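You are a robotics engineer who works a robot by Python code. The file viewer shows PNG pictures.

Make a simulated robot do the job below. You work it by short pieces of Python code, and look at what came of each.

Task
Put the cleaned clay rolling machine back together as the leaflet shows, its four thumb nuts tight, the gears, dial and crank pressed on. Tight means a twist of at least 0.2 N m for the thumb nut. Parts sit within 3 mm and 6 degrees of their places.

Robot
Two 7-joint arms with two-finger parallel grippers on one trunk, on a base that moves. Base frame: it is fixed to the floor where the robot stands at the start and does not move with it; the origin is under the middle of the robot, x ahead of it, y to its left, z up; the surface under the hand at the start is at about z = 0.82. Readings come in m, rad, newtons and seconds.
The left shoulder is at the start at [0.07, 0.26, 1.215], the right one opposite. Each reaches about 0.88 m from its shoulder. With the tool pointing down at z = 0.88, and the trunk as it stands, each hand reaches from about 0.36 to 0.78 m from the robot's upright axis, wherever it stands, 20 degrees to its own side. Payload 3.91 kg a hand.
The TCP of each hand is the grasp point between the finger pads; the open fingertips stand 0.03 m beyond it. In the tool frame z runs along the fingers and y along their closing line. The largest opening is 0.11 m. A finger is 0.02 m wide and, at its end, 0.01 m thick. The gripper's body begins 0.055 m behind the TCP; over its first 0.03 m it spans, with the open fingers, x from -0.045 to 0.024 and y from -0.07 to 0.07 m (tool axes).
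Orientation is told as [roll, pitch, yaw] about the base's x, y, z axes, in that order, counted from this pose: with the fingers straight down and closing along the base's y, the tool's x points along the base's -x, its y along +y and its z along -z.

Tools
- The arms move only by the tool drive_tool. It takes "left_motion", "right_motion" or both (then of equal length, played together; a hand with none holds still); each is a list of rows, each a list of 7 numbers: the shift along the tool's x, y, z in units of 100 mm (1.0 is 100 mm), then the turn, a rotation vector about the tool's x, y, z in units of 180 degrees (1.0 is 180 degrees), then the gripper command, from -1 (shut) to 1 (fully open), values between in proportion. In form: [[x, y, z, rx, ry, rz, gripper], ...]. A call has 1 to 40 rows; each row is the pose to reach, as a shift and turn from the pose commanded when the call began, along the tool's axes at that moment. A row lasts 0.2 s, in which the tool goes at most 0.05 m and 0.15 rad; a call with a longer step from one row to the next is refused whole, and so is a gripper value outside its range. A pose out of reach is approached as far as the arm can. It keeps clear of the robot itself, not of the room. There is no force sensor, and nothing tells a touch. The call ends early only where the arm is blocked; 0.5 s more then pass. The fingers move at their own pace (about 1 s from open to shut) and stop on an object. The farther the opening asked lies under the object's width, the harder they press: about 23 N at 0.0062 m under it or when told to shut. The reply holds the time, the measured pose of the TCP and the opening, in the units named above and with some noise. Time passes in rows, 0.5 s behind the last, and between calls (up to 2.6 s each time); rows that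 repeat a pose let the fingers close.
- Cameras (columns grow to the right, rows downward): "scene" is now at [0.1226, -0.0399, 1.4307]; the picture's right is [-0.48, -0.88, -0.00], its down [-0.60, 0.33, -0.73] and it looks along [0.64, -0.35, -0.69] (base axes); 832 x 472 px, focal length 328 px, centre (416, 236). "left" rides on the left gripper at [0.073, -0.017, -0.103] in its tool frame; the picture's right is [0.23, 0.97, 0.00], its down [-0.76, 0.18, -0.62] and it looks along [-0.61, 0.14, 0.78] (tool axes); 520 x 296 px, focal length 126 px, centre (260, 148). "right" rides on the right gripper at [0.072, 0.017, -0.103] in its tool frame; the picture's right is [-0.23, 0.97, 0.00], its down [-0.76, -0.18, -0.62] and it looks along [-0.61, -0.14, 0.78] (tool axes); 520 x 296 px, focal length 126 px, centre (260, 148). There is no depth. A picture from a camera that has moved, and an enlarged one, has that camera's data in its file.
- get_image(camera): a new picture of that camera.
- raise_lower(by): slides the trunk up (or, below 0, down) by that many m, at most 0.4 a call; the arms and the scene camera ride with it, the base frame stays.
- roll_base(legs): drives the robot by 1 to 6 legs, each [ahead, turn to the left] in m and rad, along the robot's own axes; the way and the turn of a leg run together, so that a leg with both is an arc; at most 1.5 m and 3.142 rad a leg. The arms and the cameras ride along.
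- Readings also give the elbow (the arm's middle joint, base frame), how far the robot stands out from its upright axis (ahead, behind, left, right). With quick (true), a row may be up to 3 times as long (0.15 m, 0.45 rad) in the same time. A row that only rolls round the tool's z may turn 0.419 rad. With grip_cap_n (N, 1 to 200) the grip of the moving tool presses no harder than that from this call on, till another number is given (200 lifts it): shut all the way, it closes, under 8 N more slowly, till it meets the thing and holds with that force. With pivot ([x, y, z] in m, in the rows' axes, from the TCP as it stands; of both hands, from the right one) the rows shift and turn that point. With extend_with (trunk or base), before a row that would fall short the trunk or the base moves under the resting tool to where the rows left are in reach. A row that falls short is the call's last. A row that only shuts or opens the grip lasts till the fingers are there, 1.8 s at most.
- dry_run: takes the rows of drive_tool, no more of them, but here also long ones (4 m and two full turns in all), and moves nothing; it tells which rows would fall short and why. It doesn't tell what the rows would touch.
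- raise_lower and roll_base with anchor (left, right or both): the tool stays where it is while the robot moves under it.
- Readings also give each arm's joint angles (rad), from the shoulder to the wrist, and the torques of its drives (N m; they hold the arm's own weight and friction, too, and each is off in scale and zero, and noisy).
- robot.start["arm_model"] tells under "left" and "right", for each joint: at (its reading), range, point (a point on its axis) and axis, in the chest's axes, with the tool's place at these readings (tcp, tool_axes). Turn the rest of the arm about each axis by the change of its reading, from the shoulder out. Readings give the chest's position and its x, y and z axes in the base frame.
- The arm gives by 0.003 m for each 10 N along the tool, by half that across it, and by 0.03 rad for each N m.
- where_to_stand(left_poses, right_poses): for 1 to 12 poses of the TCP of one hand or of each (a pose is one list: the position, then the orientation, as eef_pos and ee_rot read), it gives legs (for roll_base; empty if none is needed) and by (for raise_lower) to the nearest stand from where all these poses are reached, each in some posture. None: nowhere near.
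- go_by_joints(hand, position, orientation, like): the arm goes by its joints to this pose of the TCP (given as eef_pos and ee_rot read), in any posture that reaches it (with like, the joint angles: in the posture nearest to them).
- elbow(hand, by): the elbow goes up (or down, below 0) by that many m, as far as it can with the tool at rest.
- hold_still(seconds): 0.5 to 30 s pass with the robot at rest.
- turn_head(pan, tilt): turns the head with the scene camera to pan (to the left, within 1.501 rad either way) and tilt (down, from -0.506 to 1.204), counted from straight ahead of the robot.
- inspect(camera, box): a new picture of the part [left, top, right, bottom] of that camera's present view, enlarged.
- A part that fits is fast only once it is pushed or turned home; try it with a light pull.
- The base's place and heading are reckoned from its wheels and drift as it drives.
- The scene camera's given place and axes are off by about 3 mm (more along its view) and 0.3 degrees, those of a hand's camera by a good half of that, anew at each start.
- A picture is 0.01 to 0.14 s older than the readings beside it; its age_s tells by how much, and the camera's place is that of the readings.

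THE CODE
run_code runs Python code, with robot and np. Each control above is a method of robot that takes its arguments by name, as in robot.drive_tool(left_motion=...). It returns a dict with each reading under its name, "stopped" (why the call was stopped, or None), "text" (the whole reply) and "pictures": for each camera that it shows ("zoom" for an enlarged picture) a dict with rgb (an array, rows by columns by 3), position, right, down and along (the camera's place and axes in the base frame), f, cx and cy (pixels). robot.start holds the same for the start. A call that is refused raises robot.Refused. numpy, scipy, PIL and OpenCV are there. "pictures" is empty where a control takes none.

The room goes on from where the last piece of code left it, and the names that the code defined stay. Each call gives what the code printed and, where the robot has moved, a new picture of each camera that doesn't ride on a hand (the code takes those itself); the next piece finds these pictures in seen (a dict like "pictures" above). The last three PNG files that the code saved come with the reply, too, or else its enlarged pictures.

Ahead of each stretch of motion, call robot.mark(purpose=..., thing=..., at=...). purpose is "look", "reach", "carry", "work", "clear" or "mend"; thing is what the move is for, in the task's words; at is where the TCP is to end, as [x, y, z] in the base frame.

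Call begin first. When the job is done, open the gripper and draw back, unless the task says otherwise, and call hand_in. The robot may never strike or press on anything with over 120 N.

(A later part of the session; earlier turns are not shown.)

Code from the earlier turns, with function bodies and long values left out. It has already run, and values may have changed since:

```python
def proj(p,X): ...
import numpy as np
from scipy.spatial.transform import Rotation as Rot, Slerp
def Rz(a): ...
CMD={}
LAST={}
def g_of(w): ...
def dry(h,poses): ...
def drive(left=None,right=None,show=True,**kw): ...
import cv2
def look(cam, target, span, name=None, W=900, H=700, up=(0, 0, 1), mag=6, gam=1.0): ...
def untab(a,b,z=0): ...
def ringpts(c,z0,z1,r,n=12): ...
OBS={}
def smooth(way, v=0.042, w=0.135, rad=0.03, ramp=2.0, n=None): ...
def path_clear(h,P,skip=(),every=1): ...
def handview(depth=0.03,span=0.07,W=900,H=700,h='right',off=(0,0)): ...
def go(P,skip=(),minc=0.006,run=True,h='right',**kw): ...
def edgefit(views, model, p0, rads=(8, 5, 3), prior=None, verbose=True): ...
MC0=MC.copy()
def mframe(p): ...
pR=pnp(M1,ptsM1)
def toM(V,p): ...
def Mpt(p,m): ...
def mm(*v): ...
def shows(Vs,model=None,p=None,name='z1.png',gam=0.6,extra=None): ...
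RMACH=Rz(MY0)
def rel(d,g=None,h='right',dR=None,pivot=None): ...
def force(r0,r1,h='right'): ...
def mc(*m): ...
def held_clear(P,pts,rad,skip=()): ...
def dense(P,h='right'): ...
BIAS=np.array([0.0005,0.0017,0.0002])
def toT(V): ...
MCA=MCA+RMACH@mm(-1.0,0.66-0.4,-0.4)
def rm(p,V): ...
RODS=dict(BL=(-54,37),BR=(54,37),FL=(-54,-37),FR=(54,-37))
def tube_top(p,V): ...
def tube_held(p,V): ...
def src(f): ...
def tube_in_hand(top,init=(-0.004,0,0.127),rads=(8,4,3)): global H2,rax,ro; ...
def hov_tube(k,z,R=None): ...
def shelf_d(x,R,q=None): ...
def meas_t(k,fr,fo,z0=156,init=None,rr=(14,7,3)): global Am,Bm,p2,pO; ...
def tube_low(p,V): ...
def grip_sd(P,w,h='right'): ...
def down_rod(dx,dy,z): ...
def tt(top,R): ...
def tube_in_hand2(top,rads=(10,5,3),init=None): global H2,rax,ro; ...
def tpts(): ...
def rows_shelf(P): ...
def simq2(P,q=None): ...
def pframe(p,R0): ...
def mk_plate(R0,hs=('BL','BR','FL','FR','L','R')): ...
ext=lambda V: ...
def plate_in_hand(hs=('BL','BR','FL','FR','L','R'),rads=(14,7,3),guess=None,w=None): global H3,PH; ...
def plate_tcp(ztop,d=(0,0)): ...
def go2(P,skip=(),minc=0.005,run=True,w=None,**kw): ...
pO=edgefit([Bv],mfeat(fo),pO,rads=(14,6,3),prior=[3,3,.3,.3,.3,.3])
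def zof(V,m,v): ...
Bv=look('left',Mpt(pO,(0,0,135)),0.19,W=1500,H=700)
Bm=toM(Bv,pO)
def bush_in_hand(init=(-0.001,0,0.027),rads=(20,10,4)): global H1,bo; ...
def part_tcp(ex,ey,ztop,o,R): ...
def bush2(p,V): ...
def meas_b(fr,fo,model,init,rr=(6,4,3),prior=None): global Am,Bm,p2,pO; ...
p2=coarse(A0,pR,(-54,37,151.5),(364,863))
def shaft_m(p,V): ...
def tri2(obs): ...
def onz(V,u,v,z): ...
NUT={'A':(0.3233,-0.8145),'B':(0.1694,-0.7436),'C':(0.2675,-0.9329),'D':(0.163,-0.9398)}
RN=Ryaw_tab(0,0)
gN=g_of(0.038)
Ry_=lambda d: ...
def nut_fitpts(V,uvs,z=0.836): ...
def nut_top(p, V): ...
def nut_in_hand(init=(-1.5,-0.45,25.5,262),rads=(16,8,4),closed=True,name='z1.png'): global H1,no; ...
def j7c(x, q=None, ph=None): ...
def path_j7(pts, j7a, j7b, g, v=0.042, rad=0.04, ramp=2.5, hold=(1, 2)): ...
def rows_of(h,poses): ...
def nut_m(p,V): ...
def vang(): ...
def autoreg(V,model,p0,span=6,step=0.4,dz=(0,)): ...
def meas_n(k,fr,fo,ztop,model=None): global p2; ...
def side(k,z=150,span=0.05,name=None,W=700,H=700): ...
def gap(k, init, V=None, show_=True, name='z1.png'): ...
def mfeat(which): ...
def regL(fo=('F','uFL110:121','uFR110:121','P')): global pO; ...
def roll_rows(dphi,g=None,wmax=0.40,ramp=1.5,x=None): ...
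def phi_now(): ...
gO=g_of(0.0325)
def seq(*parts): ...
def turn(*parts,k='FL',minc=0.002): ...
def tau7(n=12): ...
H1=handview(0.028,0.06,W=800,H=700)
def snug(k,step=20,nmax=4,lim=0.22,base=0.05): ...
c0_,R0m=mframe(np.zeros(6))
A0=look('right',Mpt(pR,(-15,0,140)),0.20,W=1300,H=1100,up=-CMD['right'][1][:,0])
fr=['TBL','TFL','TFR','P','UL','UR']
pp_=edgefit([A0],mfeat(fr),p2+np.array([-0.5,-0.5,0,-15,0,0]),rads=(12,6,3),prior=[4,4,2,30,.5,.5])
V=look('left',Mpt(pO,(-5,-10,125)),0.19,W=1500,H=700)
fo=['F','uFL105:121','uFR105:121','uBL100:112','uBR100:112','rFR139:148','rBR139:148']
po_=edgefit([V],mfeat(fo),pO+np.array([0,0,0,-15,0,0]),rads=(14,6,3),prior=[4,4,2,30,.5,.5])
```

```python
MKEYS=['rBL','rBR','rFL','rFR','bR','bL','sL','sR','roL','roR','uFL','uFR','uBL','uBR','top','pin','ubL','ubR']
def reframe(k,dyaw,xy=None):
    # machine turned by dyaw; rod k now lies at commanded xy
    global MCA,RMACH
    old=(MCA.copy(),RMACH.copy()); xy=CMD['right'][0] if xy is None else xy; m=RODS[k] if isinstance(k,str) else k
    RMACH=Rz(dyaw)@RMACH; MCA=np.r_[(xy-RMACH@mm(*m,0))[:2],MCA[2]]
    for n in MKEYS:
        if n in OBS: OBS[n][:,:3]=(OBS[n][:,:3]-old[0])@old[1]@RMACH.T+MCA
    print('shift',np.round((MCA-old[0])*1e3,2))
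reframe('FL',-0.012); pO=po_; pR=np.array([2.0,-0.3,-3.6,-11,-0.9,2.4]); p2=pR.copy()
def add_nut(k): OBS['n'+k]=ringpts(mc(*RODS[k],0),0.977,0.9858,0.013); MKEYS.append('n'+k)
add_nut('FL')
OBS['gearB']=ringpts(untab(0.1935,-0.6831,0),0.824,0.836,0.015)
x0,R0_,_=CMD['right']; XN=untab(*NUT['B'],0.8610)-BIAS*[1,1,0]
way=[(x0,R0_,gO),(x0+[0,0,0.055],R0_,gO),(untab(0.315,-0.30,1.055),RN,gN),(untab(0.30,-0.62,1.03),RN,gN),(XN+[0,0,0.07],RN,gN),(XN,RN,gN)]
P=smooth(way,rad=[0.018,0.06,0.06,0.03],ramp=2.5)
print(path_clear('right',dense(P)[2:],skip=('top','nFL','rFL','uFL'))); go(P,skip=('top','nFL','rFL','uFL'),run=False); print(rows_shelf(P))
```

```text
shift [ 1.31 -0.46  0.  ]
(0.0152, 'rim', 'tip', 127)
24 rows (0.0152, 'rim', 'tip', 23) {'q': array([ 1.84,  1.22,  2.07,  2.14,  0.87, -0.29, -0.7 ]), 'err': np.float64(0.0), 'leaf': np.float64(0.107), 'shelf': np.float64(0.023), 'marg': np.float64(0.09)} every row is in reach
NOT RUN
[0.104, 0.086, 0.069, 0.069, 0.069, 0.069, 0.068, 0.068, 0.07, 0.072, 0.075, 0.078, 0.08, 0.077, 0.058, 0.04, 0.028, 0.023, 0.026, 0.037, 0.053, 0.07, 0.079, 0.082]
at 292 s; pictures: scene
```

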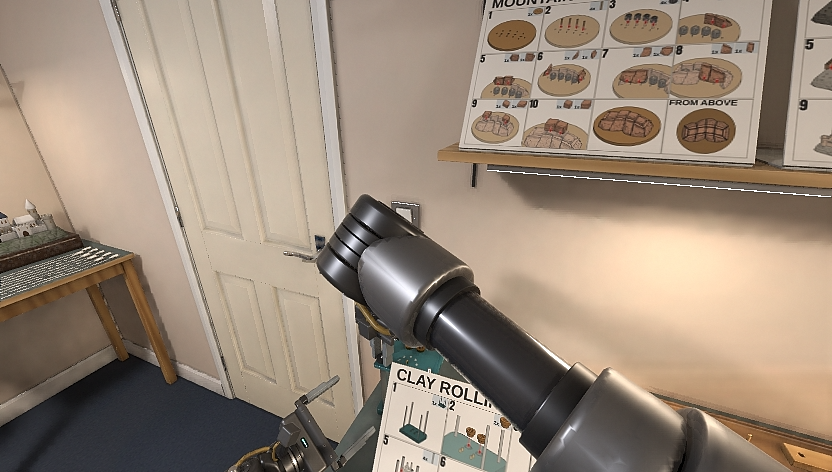

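```python
robot.mark(purpose='clear',thing='thumb nut',at=[float(v) for v in x0+[0,0,0.055]])
drive(right=[way[0]],show=False); print('idle tau7',LAST['right_joint torques'][6])
robot.mark(purpose='reach',thing='thumb nut',at=[float(v) for v in XN])
r=go(P,skip=('top','nFL','rFL','uFL'))
def nut_find():
    global H1
    H1=handview(0.028,0.07,W=1100,H=850); T_=toT(H1); T_['closed']=False; best=None
    S=cv2.GaussianBlur(np.sqrt(H1['rgb'].astype(np.float32)/255),(0,0),2.5); gx=cv2.Sobel(S,cv2.CV_32F,1,0); gy=cv2.Sobel(S,cv2.CV_32F,0,1)
    for an in np.arange(0,523,35):
        Ls=nut_top([-1.8,-0.5,25.5,an],T_); X=np.vstack(Ls); N=np.vstack([np.tile((lambda t:np.array([-t[1],t[0]])/np.linalg.norm(t))(np.diff(proj(T_,L[[0,-1]]),axis=0)[0]),(4,1)) for L in Ls])
        for dx in np.arange(-5,5,.25):
            for dy in np.arange(-5,5,.25):
                u=np.round(proj(T_,X+mm(dx,dy,0))).astype(int); s=np.sqrt(np.minimum(0.15,np.linalg.norm(gx[u[:,1],u[:,0]]*N[:,:1]+gy[u[:,1],u[:,0]]*N[:,1:],axis=1))).sum()
                if best is None or s>best[0]: best=(s,[-1.8+dx,-0.5+dy,25.5,an])
    p=edgefit([T_],nut_top,best[1],rads=(6,4),prior=[3,3,1,150]); shows([T_],nut_top,p,gam=0.5); return p
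pn=nut_find()
```

```text
idle tau7 0.11
24 rows (0.0152, 'rim', 'tip', 23) {'q': array([ 1.84,  1.22,  2.07,  2.14,  0.87, -0.29, -0.7 ]), 'err': np.float64(0.0), 'leaf': np.float64(0.107), 'shelf': np.float64(0.023), 'marg': np.float64(0.09)} every row is in reach
right t 298.1 cmd [ 0.4321 -0.6075  0.861 ] read-cmd [ 2.0279  3.6374 -1.4   ] cam-cmd [ 1.9301  0.903  -1.2221] rot mrad [ 1.3 -0.8  2.6] w 0.0374
   q [ 1.847  1.215  2.072  2.136  0.857 -0.29  -0.698] tau [ 1.05 -6.2  -5.18  2.13  0.08 -0.06  0.12] chest [0.0197, -0.2075, 1.2644]
fit [ -0.71   0.23  25.46 296.62] n 43 med px 0.31 in 0.91
at 298 s; pictures: scene, z1.png
```

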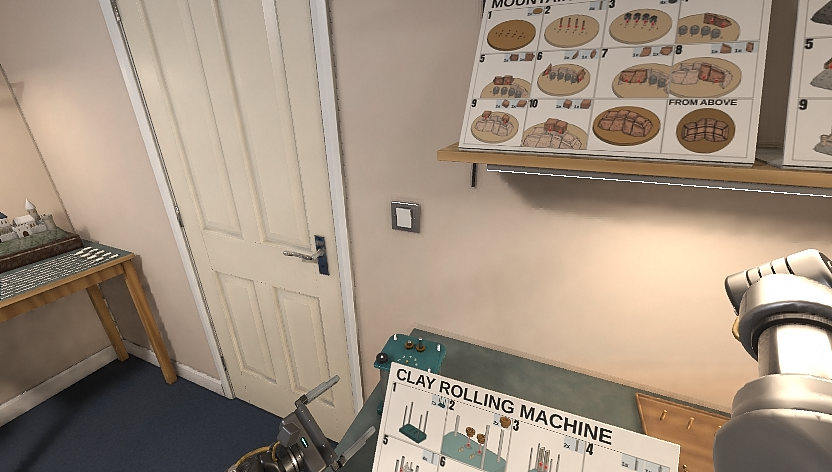

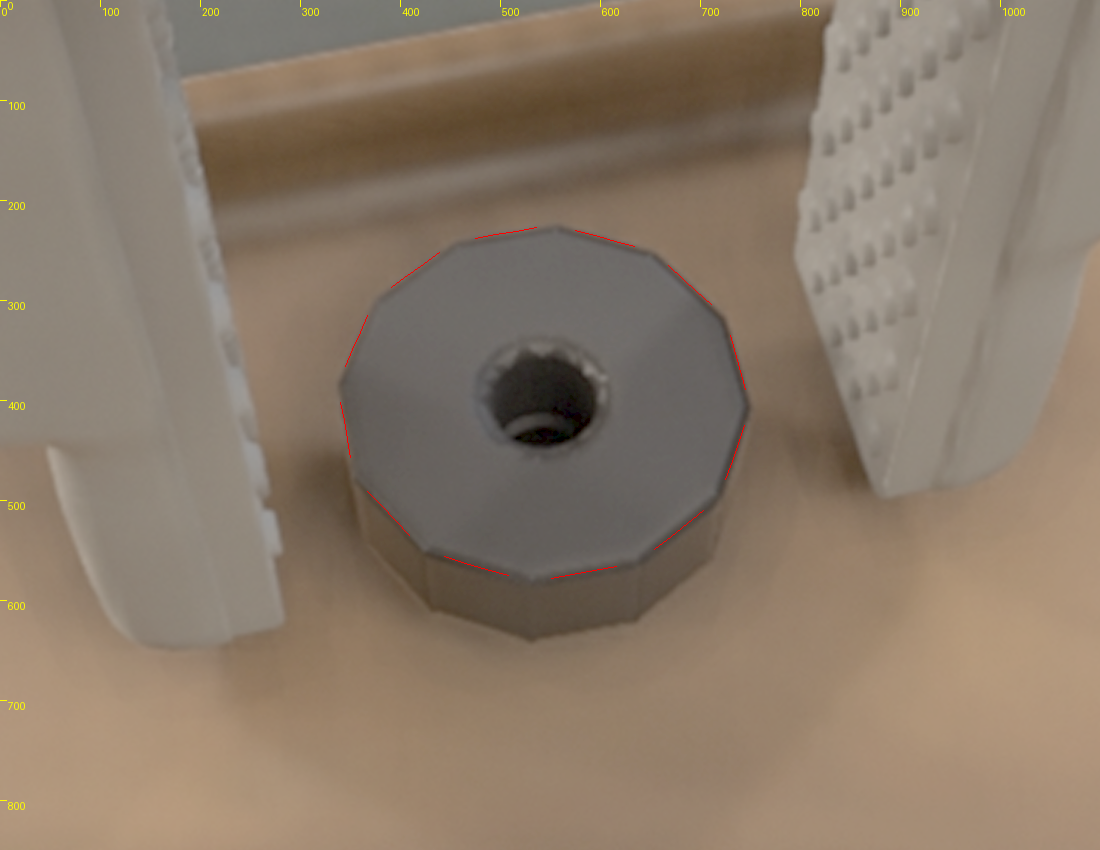

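```python
def nut_grip(p):
    x,R,g=CMD['right']; s=(25.46+103)/(p[2]+103); px=72+(p[0]-72)*s; py=17+(p[1]-17)*s
    x=x+R@mm(px+2.6,py+0.75,0); th=(0.2618-p[3]*1e-3+np.pi/12+0.06)%(np.pi/6)-np.pi/12-0.06; print('shift',px+2.6,py+0.75,'turn',np.degrees(th))
    n=int(np.ceil(abs(th)/0.14+1e-6)); P=[(x,Rz(th*(i+1)/n)@R,g_of(0.032)) for i in range(n)]
    drive(right=P+[(x,P[-1][1],-1)],show=False); print('w',LAST['right_gripper_width'])
    return nut_in_hand(init=(-2.6,-0.75,25.5,262))
pn=nut_grip(pn)
Xh=mc(54,37,168+23.2); x0=CMD['right'][0]
pts=[x0,x0+[0,0,0.075],untab(0.335,-0.60,1.02),untab(0.36,-0.30,1.045),Xh+[0,0,0.016],Xh]
P,phe,j7=path_j7(pts,None,-2.81,-1,rad=[0.04,0.08,0.06,0.010]); print(len(P),phe,j7.min())
print(held_clear(dense(P)[3:],[no+[0,0,0.006]],0.014,skip=('rBR',)))
go2(P,run=False); print(rows_shelf(P))
```

```text
shift 1.8954514953304398 0.977315739931818 turn -1.9949183765402299
w 0.0244
fit [ -3.62  -0.84  26.79 245.7 ] n 20 med px 0.4 in 1.0
33 234.2422794118029 -2.8609913456461644
(0.0085, 'top', 118)
33 rows (0.0136, 'rBR', 'tip', 121) {'q': array([ 1.8 , -0.14,  1.95,  1.26,  1.31,  0.32, -2.69]), 'err': np.float64(0.0), 'leaf': np.float64(0.103), 'shelf': np.float64(0.027), 'marg': np.float64(0.14)} every row is in reach
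NOT RUN
[0.079, 0.073, 0.066, 0.056, 0.046, 0.038, 0.033, 0.029, 0.027, 0.028, 0.03, 0.034, 0.04, 0.048, 0.058, 0.062, 0.063, 0.062, 0.061, 0.058, 0.056, 0.053, 0.051, 0.048, 0.045, 0.042, 0.04, 0.037, 0.035, 0.033, 0.031, 0.039, 0.044]
at 299 s; pictures: scene, z1.png
```

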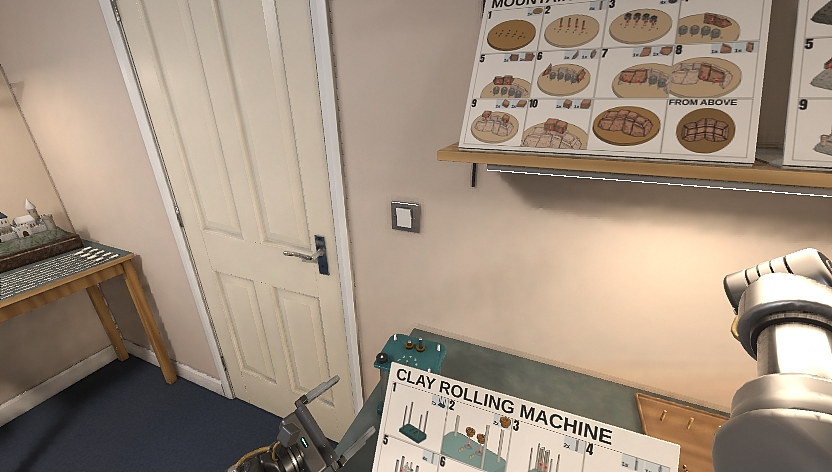

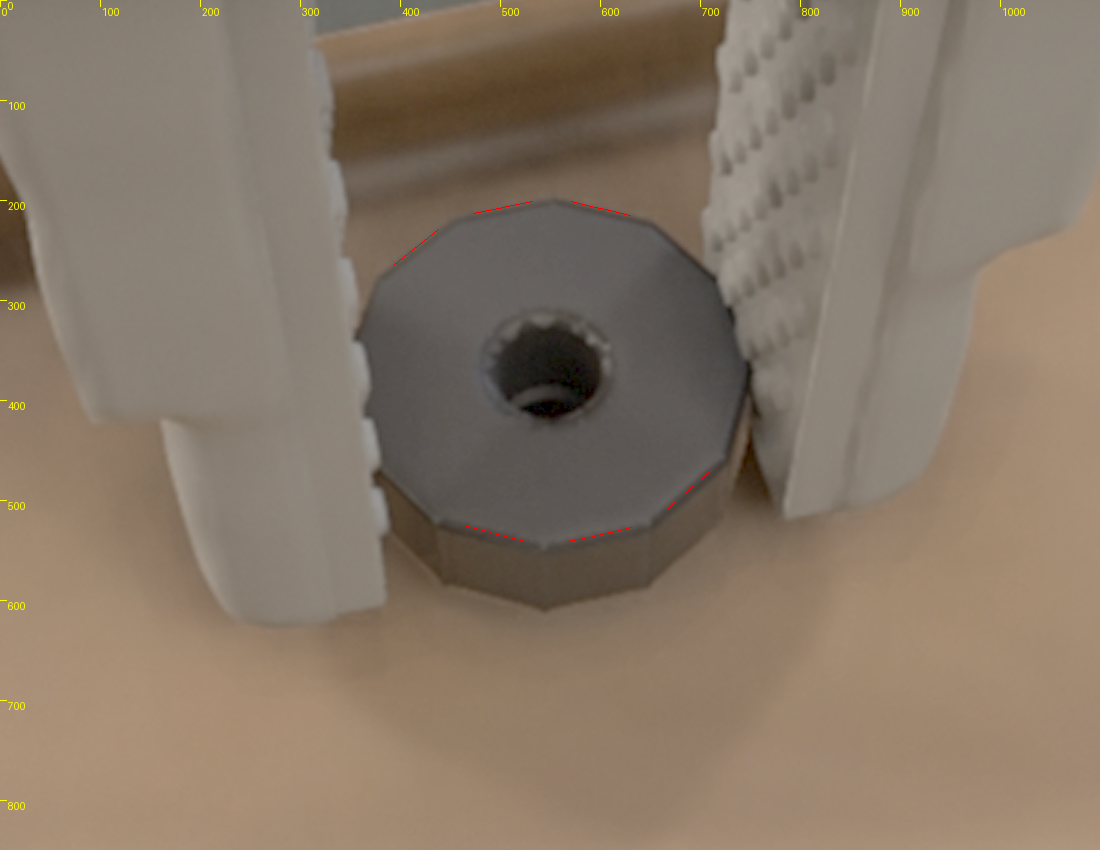

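```python
robot.mark(purpose='carry',thing='thumb nut',at=[float(v) for v in mc(54,37,176)])
r=go2(P); rH=dict(LAST)
def views_n(k,c=None):
    global A0,Bv
    c=c or (RODS[k][0]*0.65,RODS[k][1]*0.5)
    Bv=look('left',Mpt(pO,(RODS[k][0]*.7,RODS[k][1],152)),0.11,W=900,H=900); A0=look('right',Mpt(pR,(*c,145)),0.17,W=1100,H=900,up=-CMD['right'][1][:,0])
views_n('BR'); shows([A0,Bv],mfeat(['TFR','HFR','P','UL','UR','HBR']),pR)
print(dry('right',[(Xh,Ry_(150),-1),(Xh,Ry_(50),-1),(Xh,Ry_(-50),-1),(Xh-[0,0,0.018],Ry_(phe-330),-1)]))
```

```text
33 rows (0.0136, 'rBR', 'tip', 121) {'q': array([ 1.8 , -0.14,  1.95,  1.26,  1.31,  0.32, -2.69]), 'err': np.float64(0.0), 'leaf': np.float64(0.103), 'shelf': np.float64(0.027), 'marg': np.float64(0.14)} every row is in reach
right t 306.4 cmd [ 0.7309 -0.0582  1.0277] read-cmd [ 1.1791  2.982  -0.5385] cam-cmd [0.2239 2.2203 0.5097] rot mrad [ 7.4 -2.4 -0.2] w 0.0244
   q [ 1.831 -0.134  2.026  1.285  1.236  0.358 -2.719] tau [25.06 -1.4  -6.83 -1.43  0.09 -0.16  0.03] chest [0.0197, -0.2075, 1.2648]
every row is in reach
at 306 s; pictures: scene, z1.png
```

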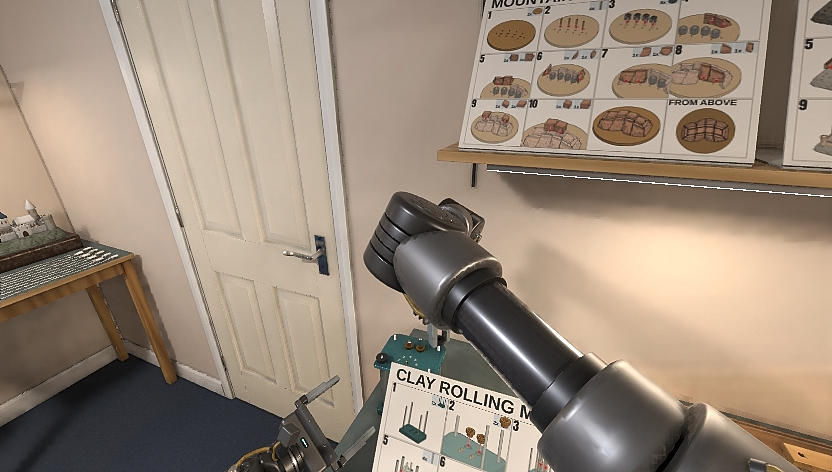

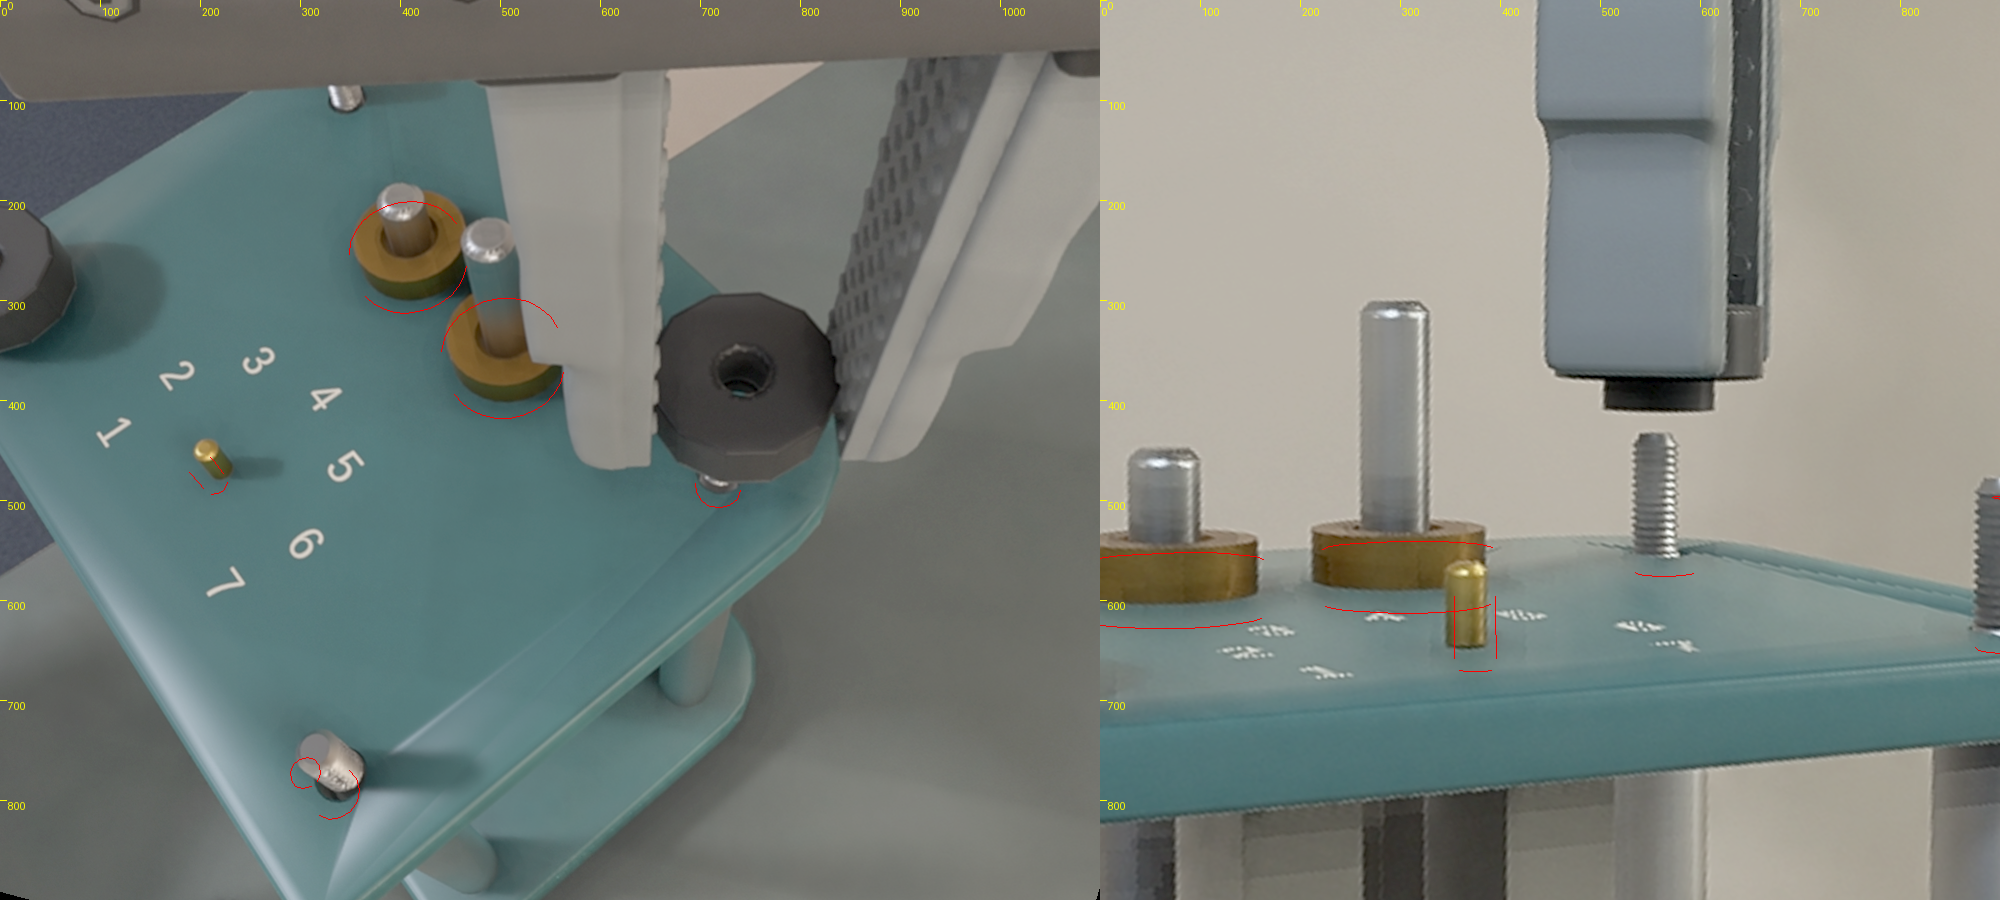

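```python
V=regL(('F','uFL110:121','uFR110:121','rFR139:148','rBR139:148'))
def meas_n(k,fr,fo,ztop,model=None,prior=None):
    global p2,pO,Am,Bm
    p2=autoreg(A0,mfeat(fr),pR); p2=edgefit([A0],mfeat(fr),p2,rads=(6,4,3),prior=[3,3,1,4,.3,.3])
    pO=edgefit([Bv],mfeat(fo),pO,rads=(8,5,3),prior=[1,1,.2,.3,.1,.1]); Am=toM(A0,p2); Bm=toM(Bv,pO)
    xy=RODS[k] if isinstance(k,str) else k; model=model or nut_m
    p=edgefit([Am,Bm],model,[*xy,ztop,vang()],rads=(14,7,3),prior=prior or [3,3,3,30])
    shows([Am,Bm],model,p,extra=lambda V:[RMK@l.T for l in []]+[(l-mframe(np.zeros(6))[0])@mframe(np.zeros(6))[1] for l in mfeat(fr if V['cam']=='right' else fo)(np.zeros(6),dict(V,position=mframe(np.zeros(6))[0]+mframe(np.zeros(6))[1]@V['position']))])
    return p
pt=meas_n('BR',['TFR','HFR','P','UL','HBR','HBL'],['rBR139:148'],167.5)
```

```text
fit [  1.41   2.05  -3.65 -10.41   2.75   0.35] n 112 med px 0.64 in 1.0
fit [  4.19   1.22  -3.44 -11.78  -0.9    2.4 ] n 68 med px 0.51 in 1.0
fit [  1.3    1.87  -3.65 -10.41   2.75   0.35] n 23 med px 0.16 in 1.0
fit [  54.28   37.83  167.61 -412.1 ] n 30 med px 0.27 in 1.0
at 306 s; pictures: z1.png
```

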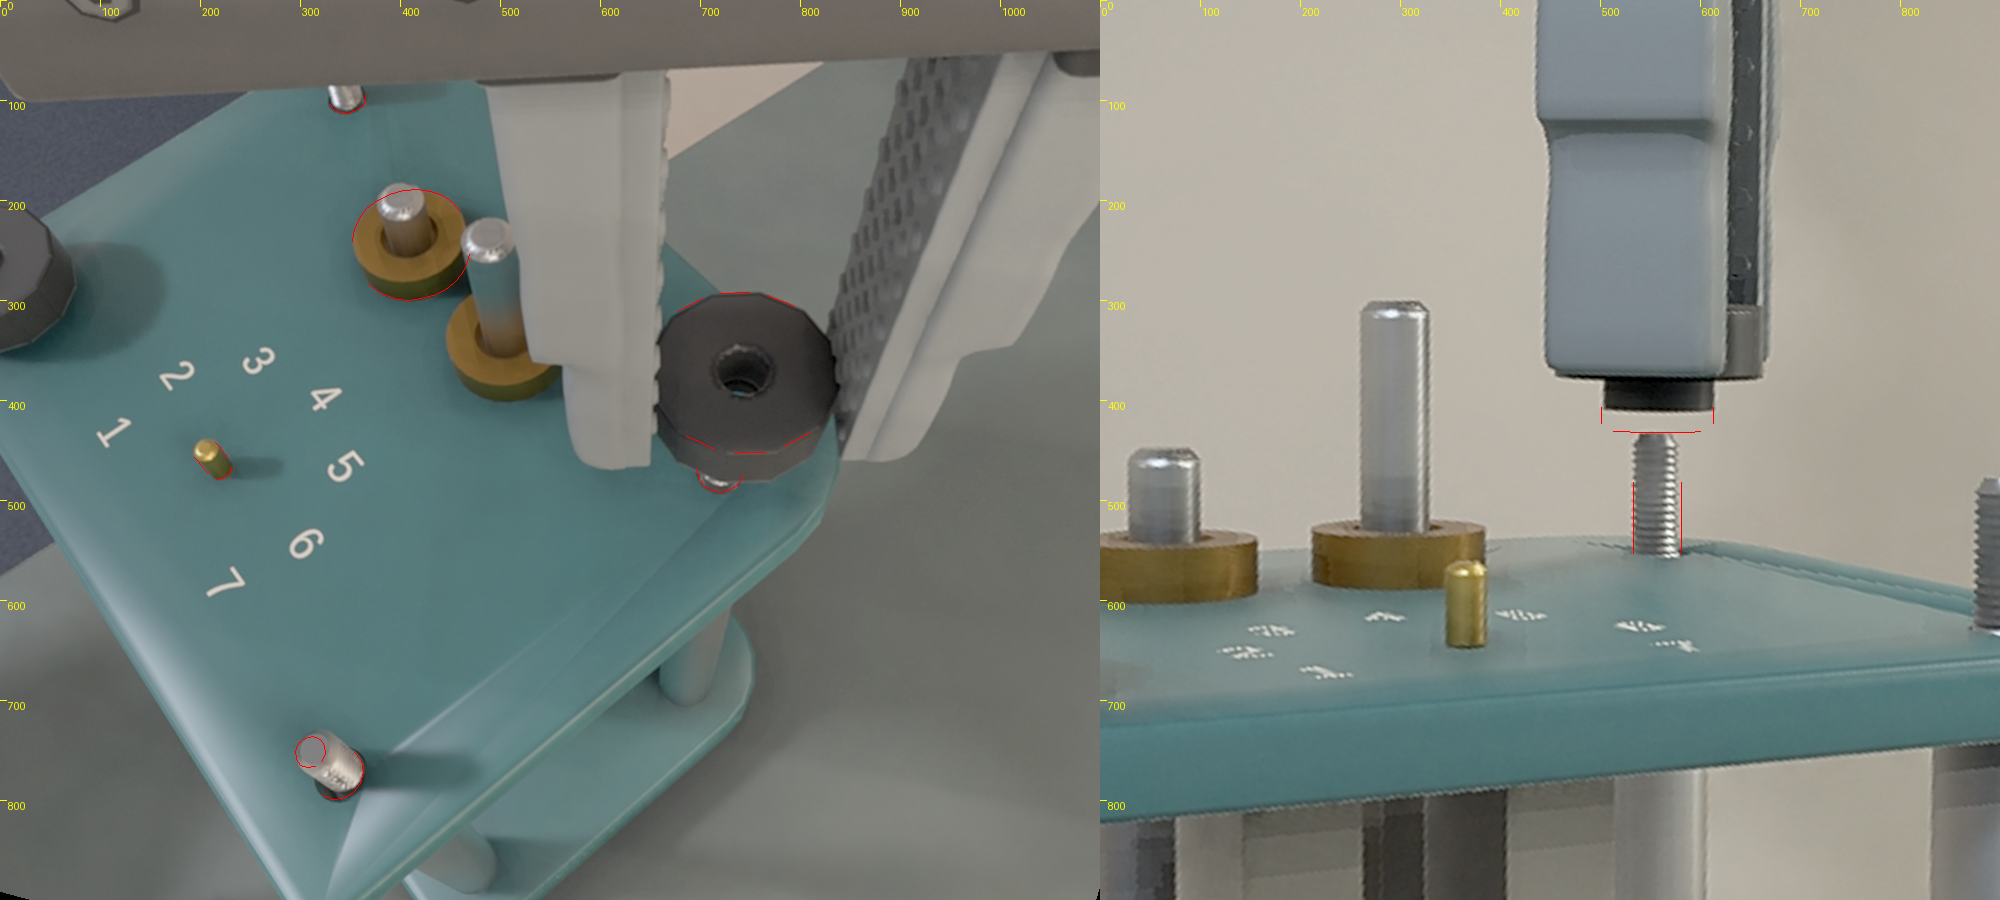

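```python
def regL(fo=('F','uFL110:121','uFR110:121')):
    global pO
    V=look('left',Mpt(pO,(0,-37,130)),0.16,W=1300,H=500); m=mfeat(list(fo))
    best=None; S=cv2.GaussianBlur(np.sqrt(V['rgb'].astype(np.float32)/255),(0,0),1.5); G=np.gradient(S[...,0]-S[...,1],axis=0)
    X=mfeat(['F'])(pO,V)[0]; dz=np.arange(-5,5,.1); sc=[]
    for z in dz:
        u=np.round(proj(V,X+mm(0,0,z))).astype(int); sc.append(np.median(G[u[:,1].clip(0,499),u[:,0].clip(0,1299)]))
    p=pO.copy(); p[2]+=dz[int(np.argmax(sc))]
    pO=edgefit([V],m,p,rads=(8,4,3),prior=[2,2,2,.2,.2,.2]); return V
V=regL(); shows([V],mfeat(['F','uFL110:121','uFR110:121','P','HFR','TFR','TBR']),pO,name='z2.png')
P=[rel([-0.5,-0.6,-z]) for z in (1,3.5,7,11,14,15.6)]
r=drive(right=P); print(force(rH,r)); regL(); print(gap('BR',3.5))
```

```text
fit [  0.74   2.64  -1.06 -10.41   2.74   0.35] n 78 med px 0.47 in 1.0
right t 307.9 cmd [ 0.7304 -0.0576  1.0121] read-cmd [1.1239 2.3223 1.4615] cam-cmd [0.0493 2.3335 2.0482] rot mrad [ 6.3 -2.2 -0.4] w 0.0244
   q [ 1.805 -0.136  2.03   1.281  1.223  0.337 -2.717] tau [24.61 -1.94 -6.47 -1.5   0.03 -0.27  0.06] chest [0.0197, -0.2073, 1.2648]
(array([-0.9,  0.2, -1.2]), array([ 0.03, -0.05, -0.03]))
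fit [  0.42   2.63  -1.08 -10.41   2.74   0.35] n 78 med px 0.46 in 1.0
4.16
at 308 s; pictures: scene, z2.png, z1.png
```

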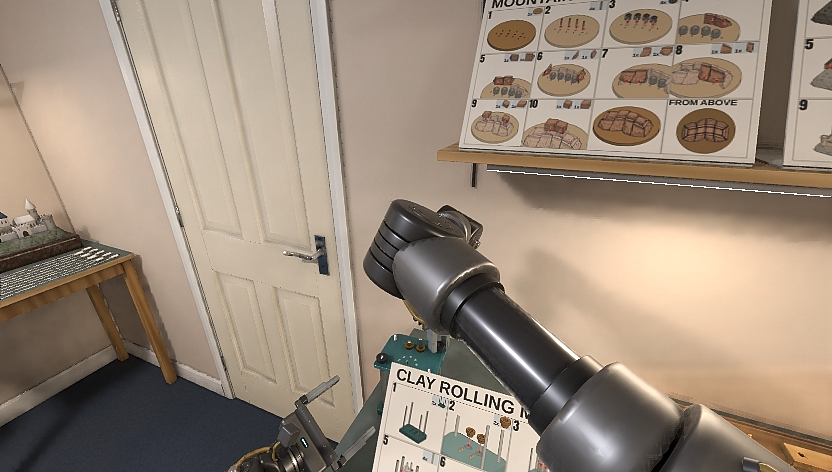

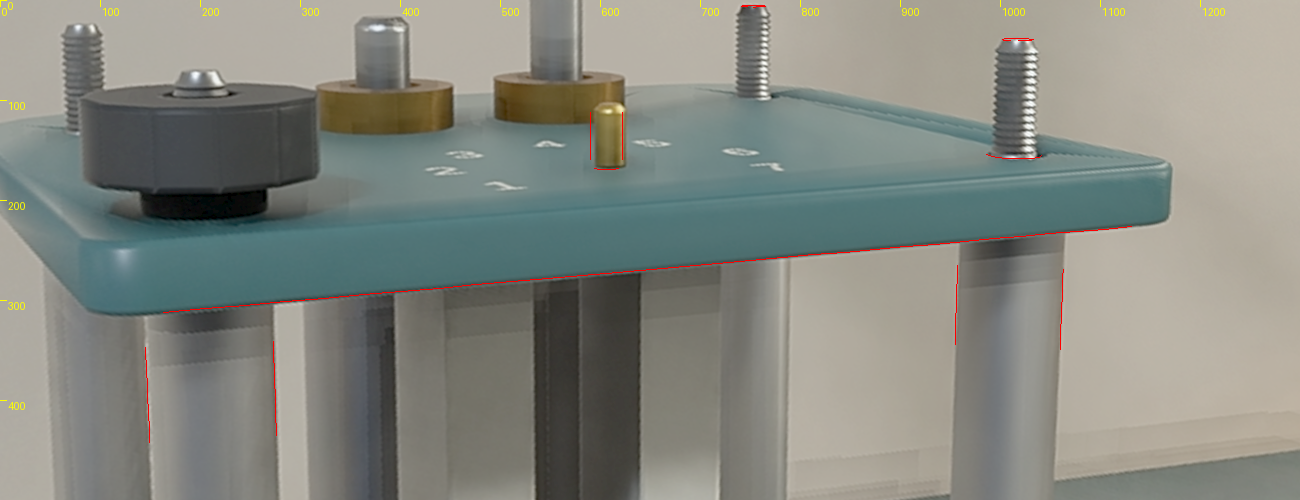

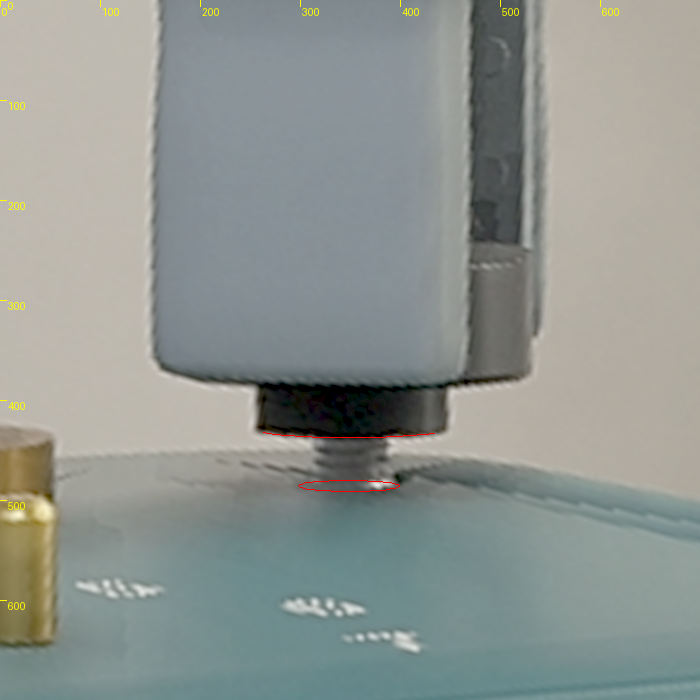

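```python
robot.mark(purpose='work',thing='thumb nut',at=[float(v) for v in CMD['right'][0]])
def status(k,init,name='z1.png'):
    regL(); g=gap(k,init,name=name); r=LAST
    print('gap',g,'tau7',r['right_joint torques'][6],'F',force(rH,r)[0],'w',r['right_gripper_width']); return g
g0=4.16
r=turn(('roll',-330,0.7),k='BR'); g1=status('BR',g0-0.9,'z3.png')
if 0.6<g0-g1<1.2:
    r=turn(('open',),('roll',330,-0.4),('close',),('roll',-330,0.8),k='BR'); g2_=status('BR',g1-0.9)
    H1=handview(0.028,0.06,W=800,H=700); shows([H1],gam=0.45,name='z2.png')
```

```text
16 every row is in reach (0.0079, 'ubR', 'tip', 2)
right t 311.4 cmd [ 0.7304 -0.0576  1.0114] read-cmd [1.3239 2.6223 0.3615] cam-cmd [-0.5083  1.3154  0.8175] rot mrad [ 0.4 -3.8  2.6] w 0.0244
   q [ 1.95  -0.058  2.367  1.37   0.864  0.51   2.845] tau [23.82 -2.42 -5.   -3.42  0.17  0.02  0.12] chest [0.0196, -0.2072, 1.2648]
fit [  0.46   2.7   -0.91 -10.41   2.73   0.35] n 78 med px 0.45 in 1.0
gap 3.23 tau7 0.12 F [-2.4 -0.3 -2.1] w 0.0244
34 every row is in reach (0.0049, 'ubR', 'tip', 35)
right t 320.3 cmd [ 0.7304 -0.0576  1.011 ] read-cmd [ 0.8239  2.8223 -0.3385] cam-cmd [ 0.8922  1.7666 -0.0742] rot mrad [-0.9 -0.7 -0.8] w 0.0244
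   q [ 1.936 -0.063  2.342  1.358  0.897  0.503  2.866] tau [27.76 -2.43 -6.41 -3.78  0.01 -0.25 -0.02] chest [0.0198, -0.2073, 1.2649]
fit [  0.56   2.66  -1.11 -10.41   2.73   0.35] n 78 med px 0.42 in 1.0
gap 2.33 tau7 -0.02 F [-2.2  0.7  4.4] w 0.0244
at 320 s; pictures: scene, z3.png, z1.png, z2.png
```

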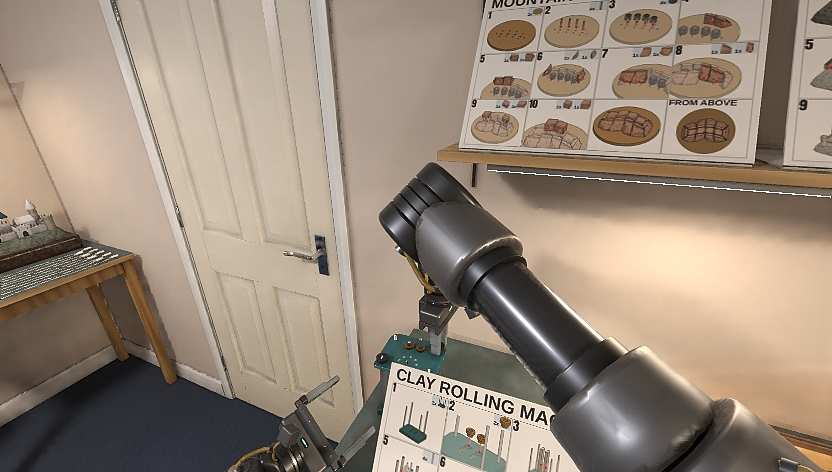

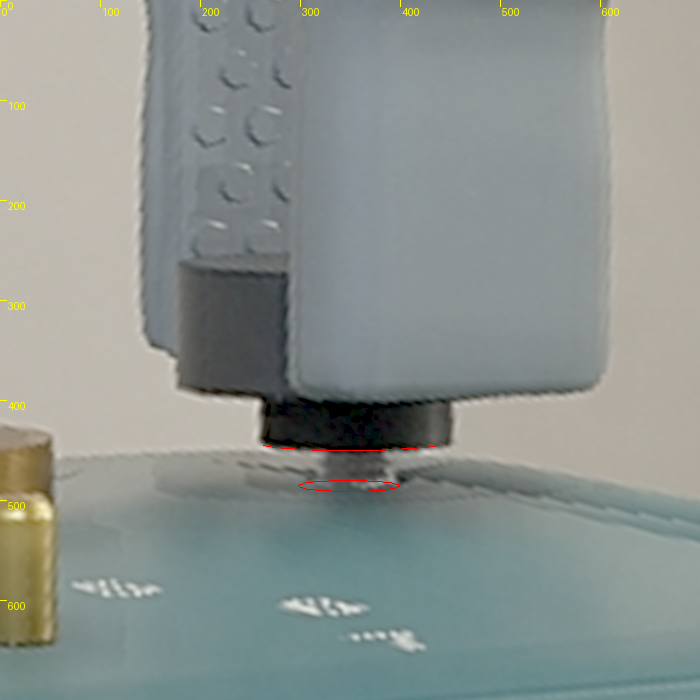

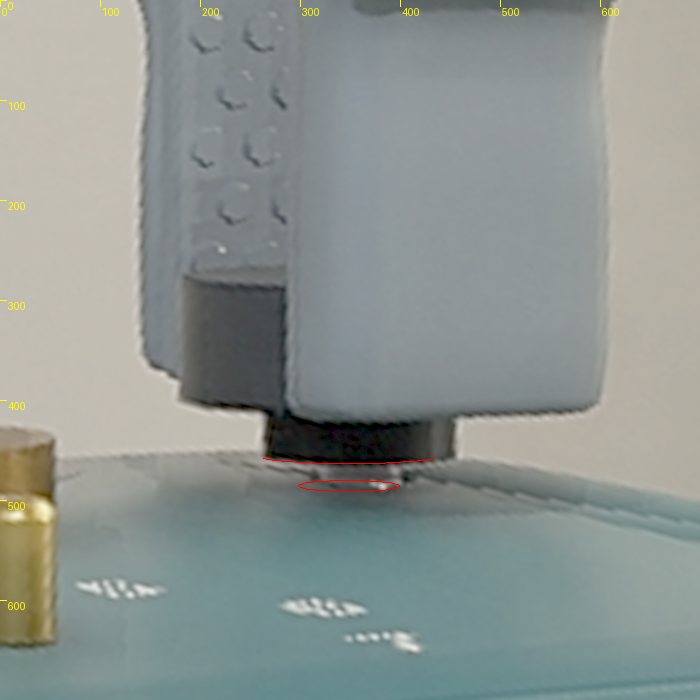

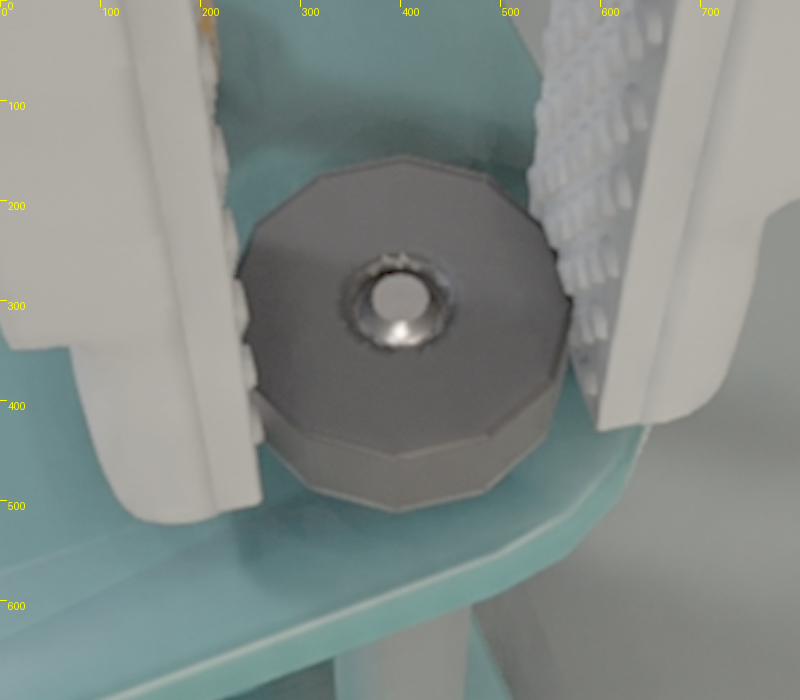

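```python
print('shelf',shelf_d(None,None,np.array(LAST['right_joint angles'])))
r=turn(('open',),('roll',330,0),('close',),('roll',-330,0.9),k='BR'); g3_=status('BR',g2_-0.9,'z3.png')
if g3_>1.2:
    r=turn(('open',),('roll',330,0),('close',),('roll',-330,0.9),k='BR'); g4_=status('BR',g3_-0.9)
H1=handview(0.028,0.06,W=800,H=700); shows([H1],gam=0.45,name='z2.png')
```

```text
shelf (np.float64(0.069), [[0.16, -0.212, 1.38], [0.365, -0.189, 1.269], [0.379, -0.154, 1.201], [0.379, -0.154, 1.146]])
34 every row is in reach (0.0044, 'ubR', 'tip', 35)
right t 328.8 cmd [ 0.7304 -0.0576  1.0101] read-cmd [0.5239 3.6223 0.9615] cam-cmd [-0.3995  1.4829  0.9985] rot mrad [ 1.4  1.6 -1.5] w 0.0244
   q [ 1.953 -0.051  2.379  1.368  0.855  0.518  2.843] tau [24.98 -1.87 -4.46 -3.22  0.04 -0.17  0.1 ] chest [0.0195, -0.2073, 1.2641]
fit [  0.4    2.71  -1.11 -10.41   2.73   0.35] n 78 med px 0.37 in 1.0
gap 1.56 tau7 0.1 F [-2.6  0.4 -1.1] w 0.0244
34 every row is in reach (0.0039, 'ubR', 'tip', 35)
right t 337.3 cmd [ 0.7304 -0.0576  1.0092] read-cmd [1.4239 2.2223 0.3615] cam-cmd [-0.8377  1.8696  2.2138] rot mrad [-0.6  0.3  1.1] w 0.0244
   q [ 1.946 -0.056  2.365  1.367  0.869  0.513  2.85 ] tau [26.23 -2.53 -5.33 -3.49  0.01 -0.28  0.15] chest [0.0197, -0.2073, 1.264]
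fit [ -0.06   2.72  -1.06 -10.41   2.74   0.35] n 78 med px 0.49 in 1.0
gap 0.45 tau7 0.15 F [-3.   0.5  1.3] w 0.0244
at 337 s; pictures: scene, z3.png, z1.png, z2.png
```

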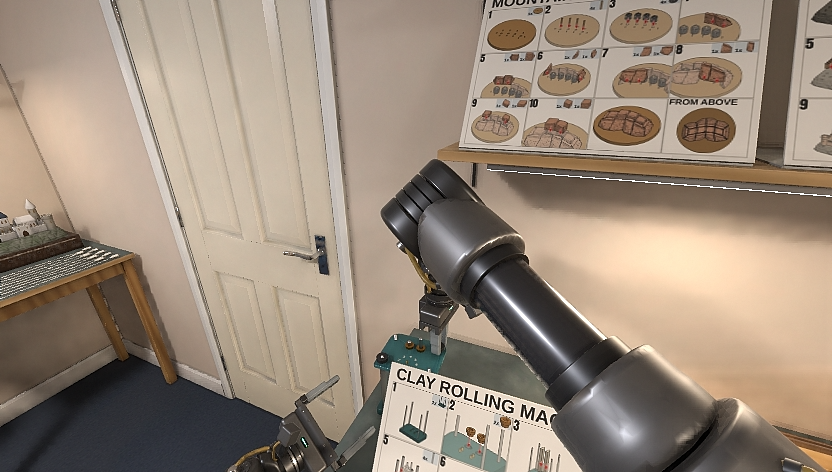

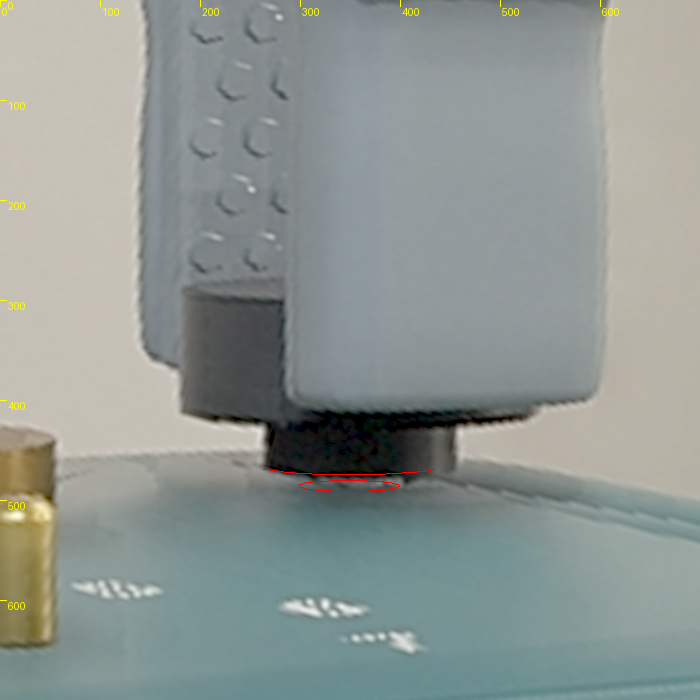

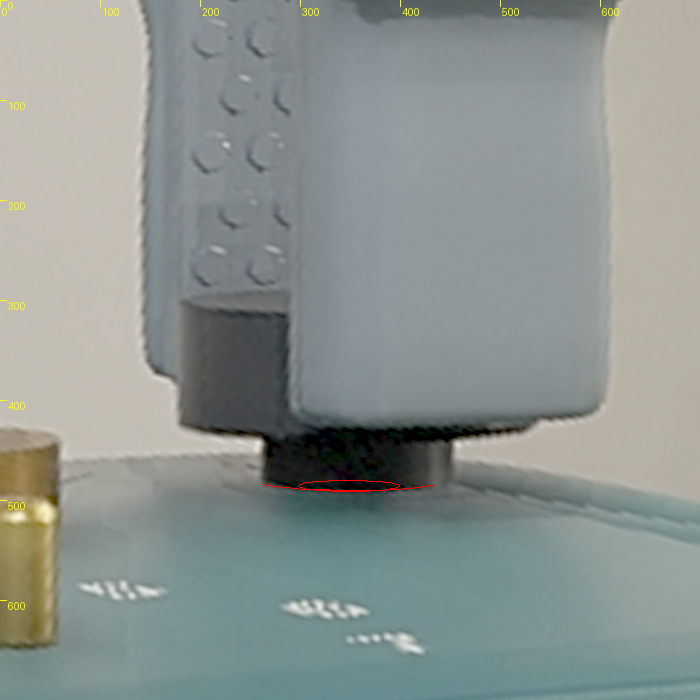

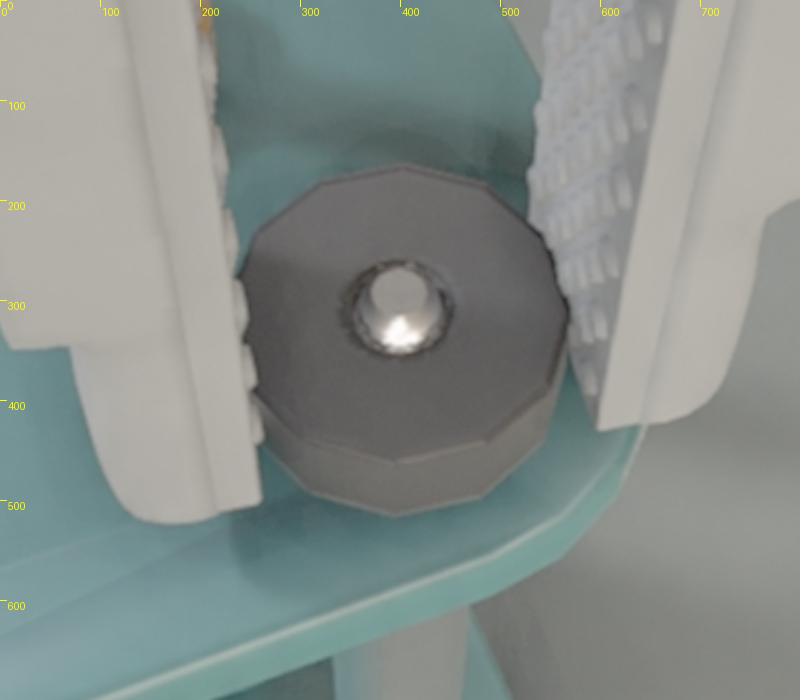

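```python
def tighten(k,first=180,back=330,step=30,feed=0.5):
    r=turn(('open',),('roll',back,-0.0),('close',),('roll',-first,feed,0.33),k=k); T=[r['right_joint torques'][6]]; tot=first
    while tot+step<=back and not (T[-1]>=0.40 or (len(T)>1 and (T[-1]+T[-2])/2>=0.345)):
        r=drive(right=roll_rows(-step,wmax=0.25,ramp=0.5),show=False); T.append(r['right_joint torques'][6]); tot+=step
    print('turned',tot,'tau7',T,'w',r['right_gripper_width']); return T
T=tighten('BR')
V=regL(); shows([V],mfeat(['F','uFL110:121','uFR110:121','P','HFR','TFR','TBR']),pO); pn=nut_in_hand(name='z2.png')
```

```text
30 every row is in reach (0.0035, 'ubR', 'tip', 35)
right t 345.4 cmd [ 0.7304 -0.0576  1.0087] read-cmd [1.4239 2.4223 0.9615] cam-cmd [1.8032 2.5879 2.8335] rot mrad [-0.1 -0.5  5.4] w 0.0244
   q [ 1.885 -0.093  2.231  1.326  1.021  0.45   0.316] tau [23.36 -1.02 -5.14 -2.7  -0.08 -0.4   0.13] chest [0.0204, -0.2071, 1.2649]
turned 330 tau7 [0.13, 0.32, 0.34, 0.27, 0.27, 0.26] w 0.025
fit [ -0.05   2.79  -1.04 -10.42   2.74   0.35] n 78 med px 0.56 in 1.0
fit [ -1.64  -0.8   25.42 144.17] n 23 med px 0.8 in 1.0
at 350 s; pictures: scene, z1.png, z2.png
```

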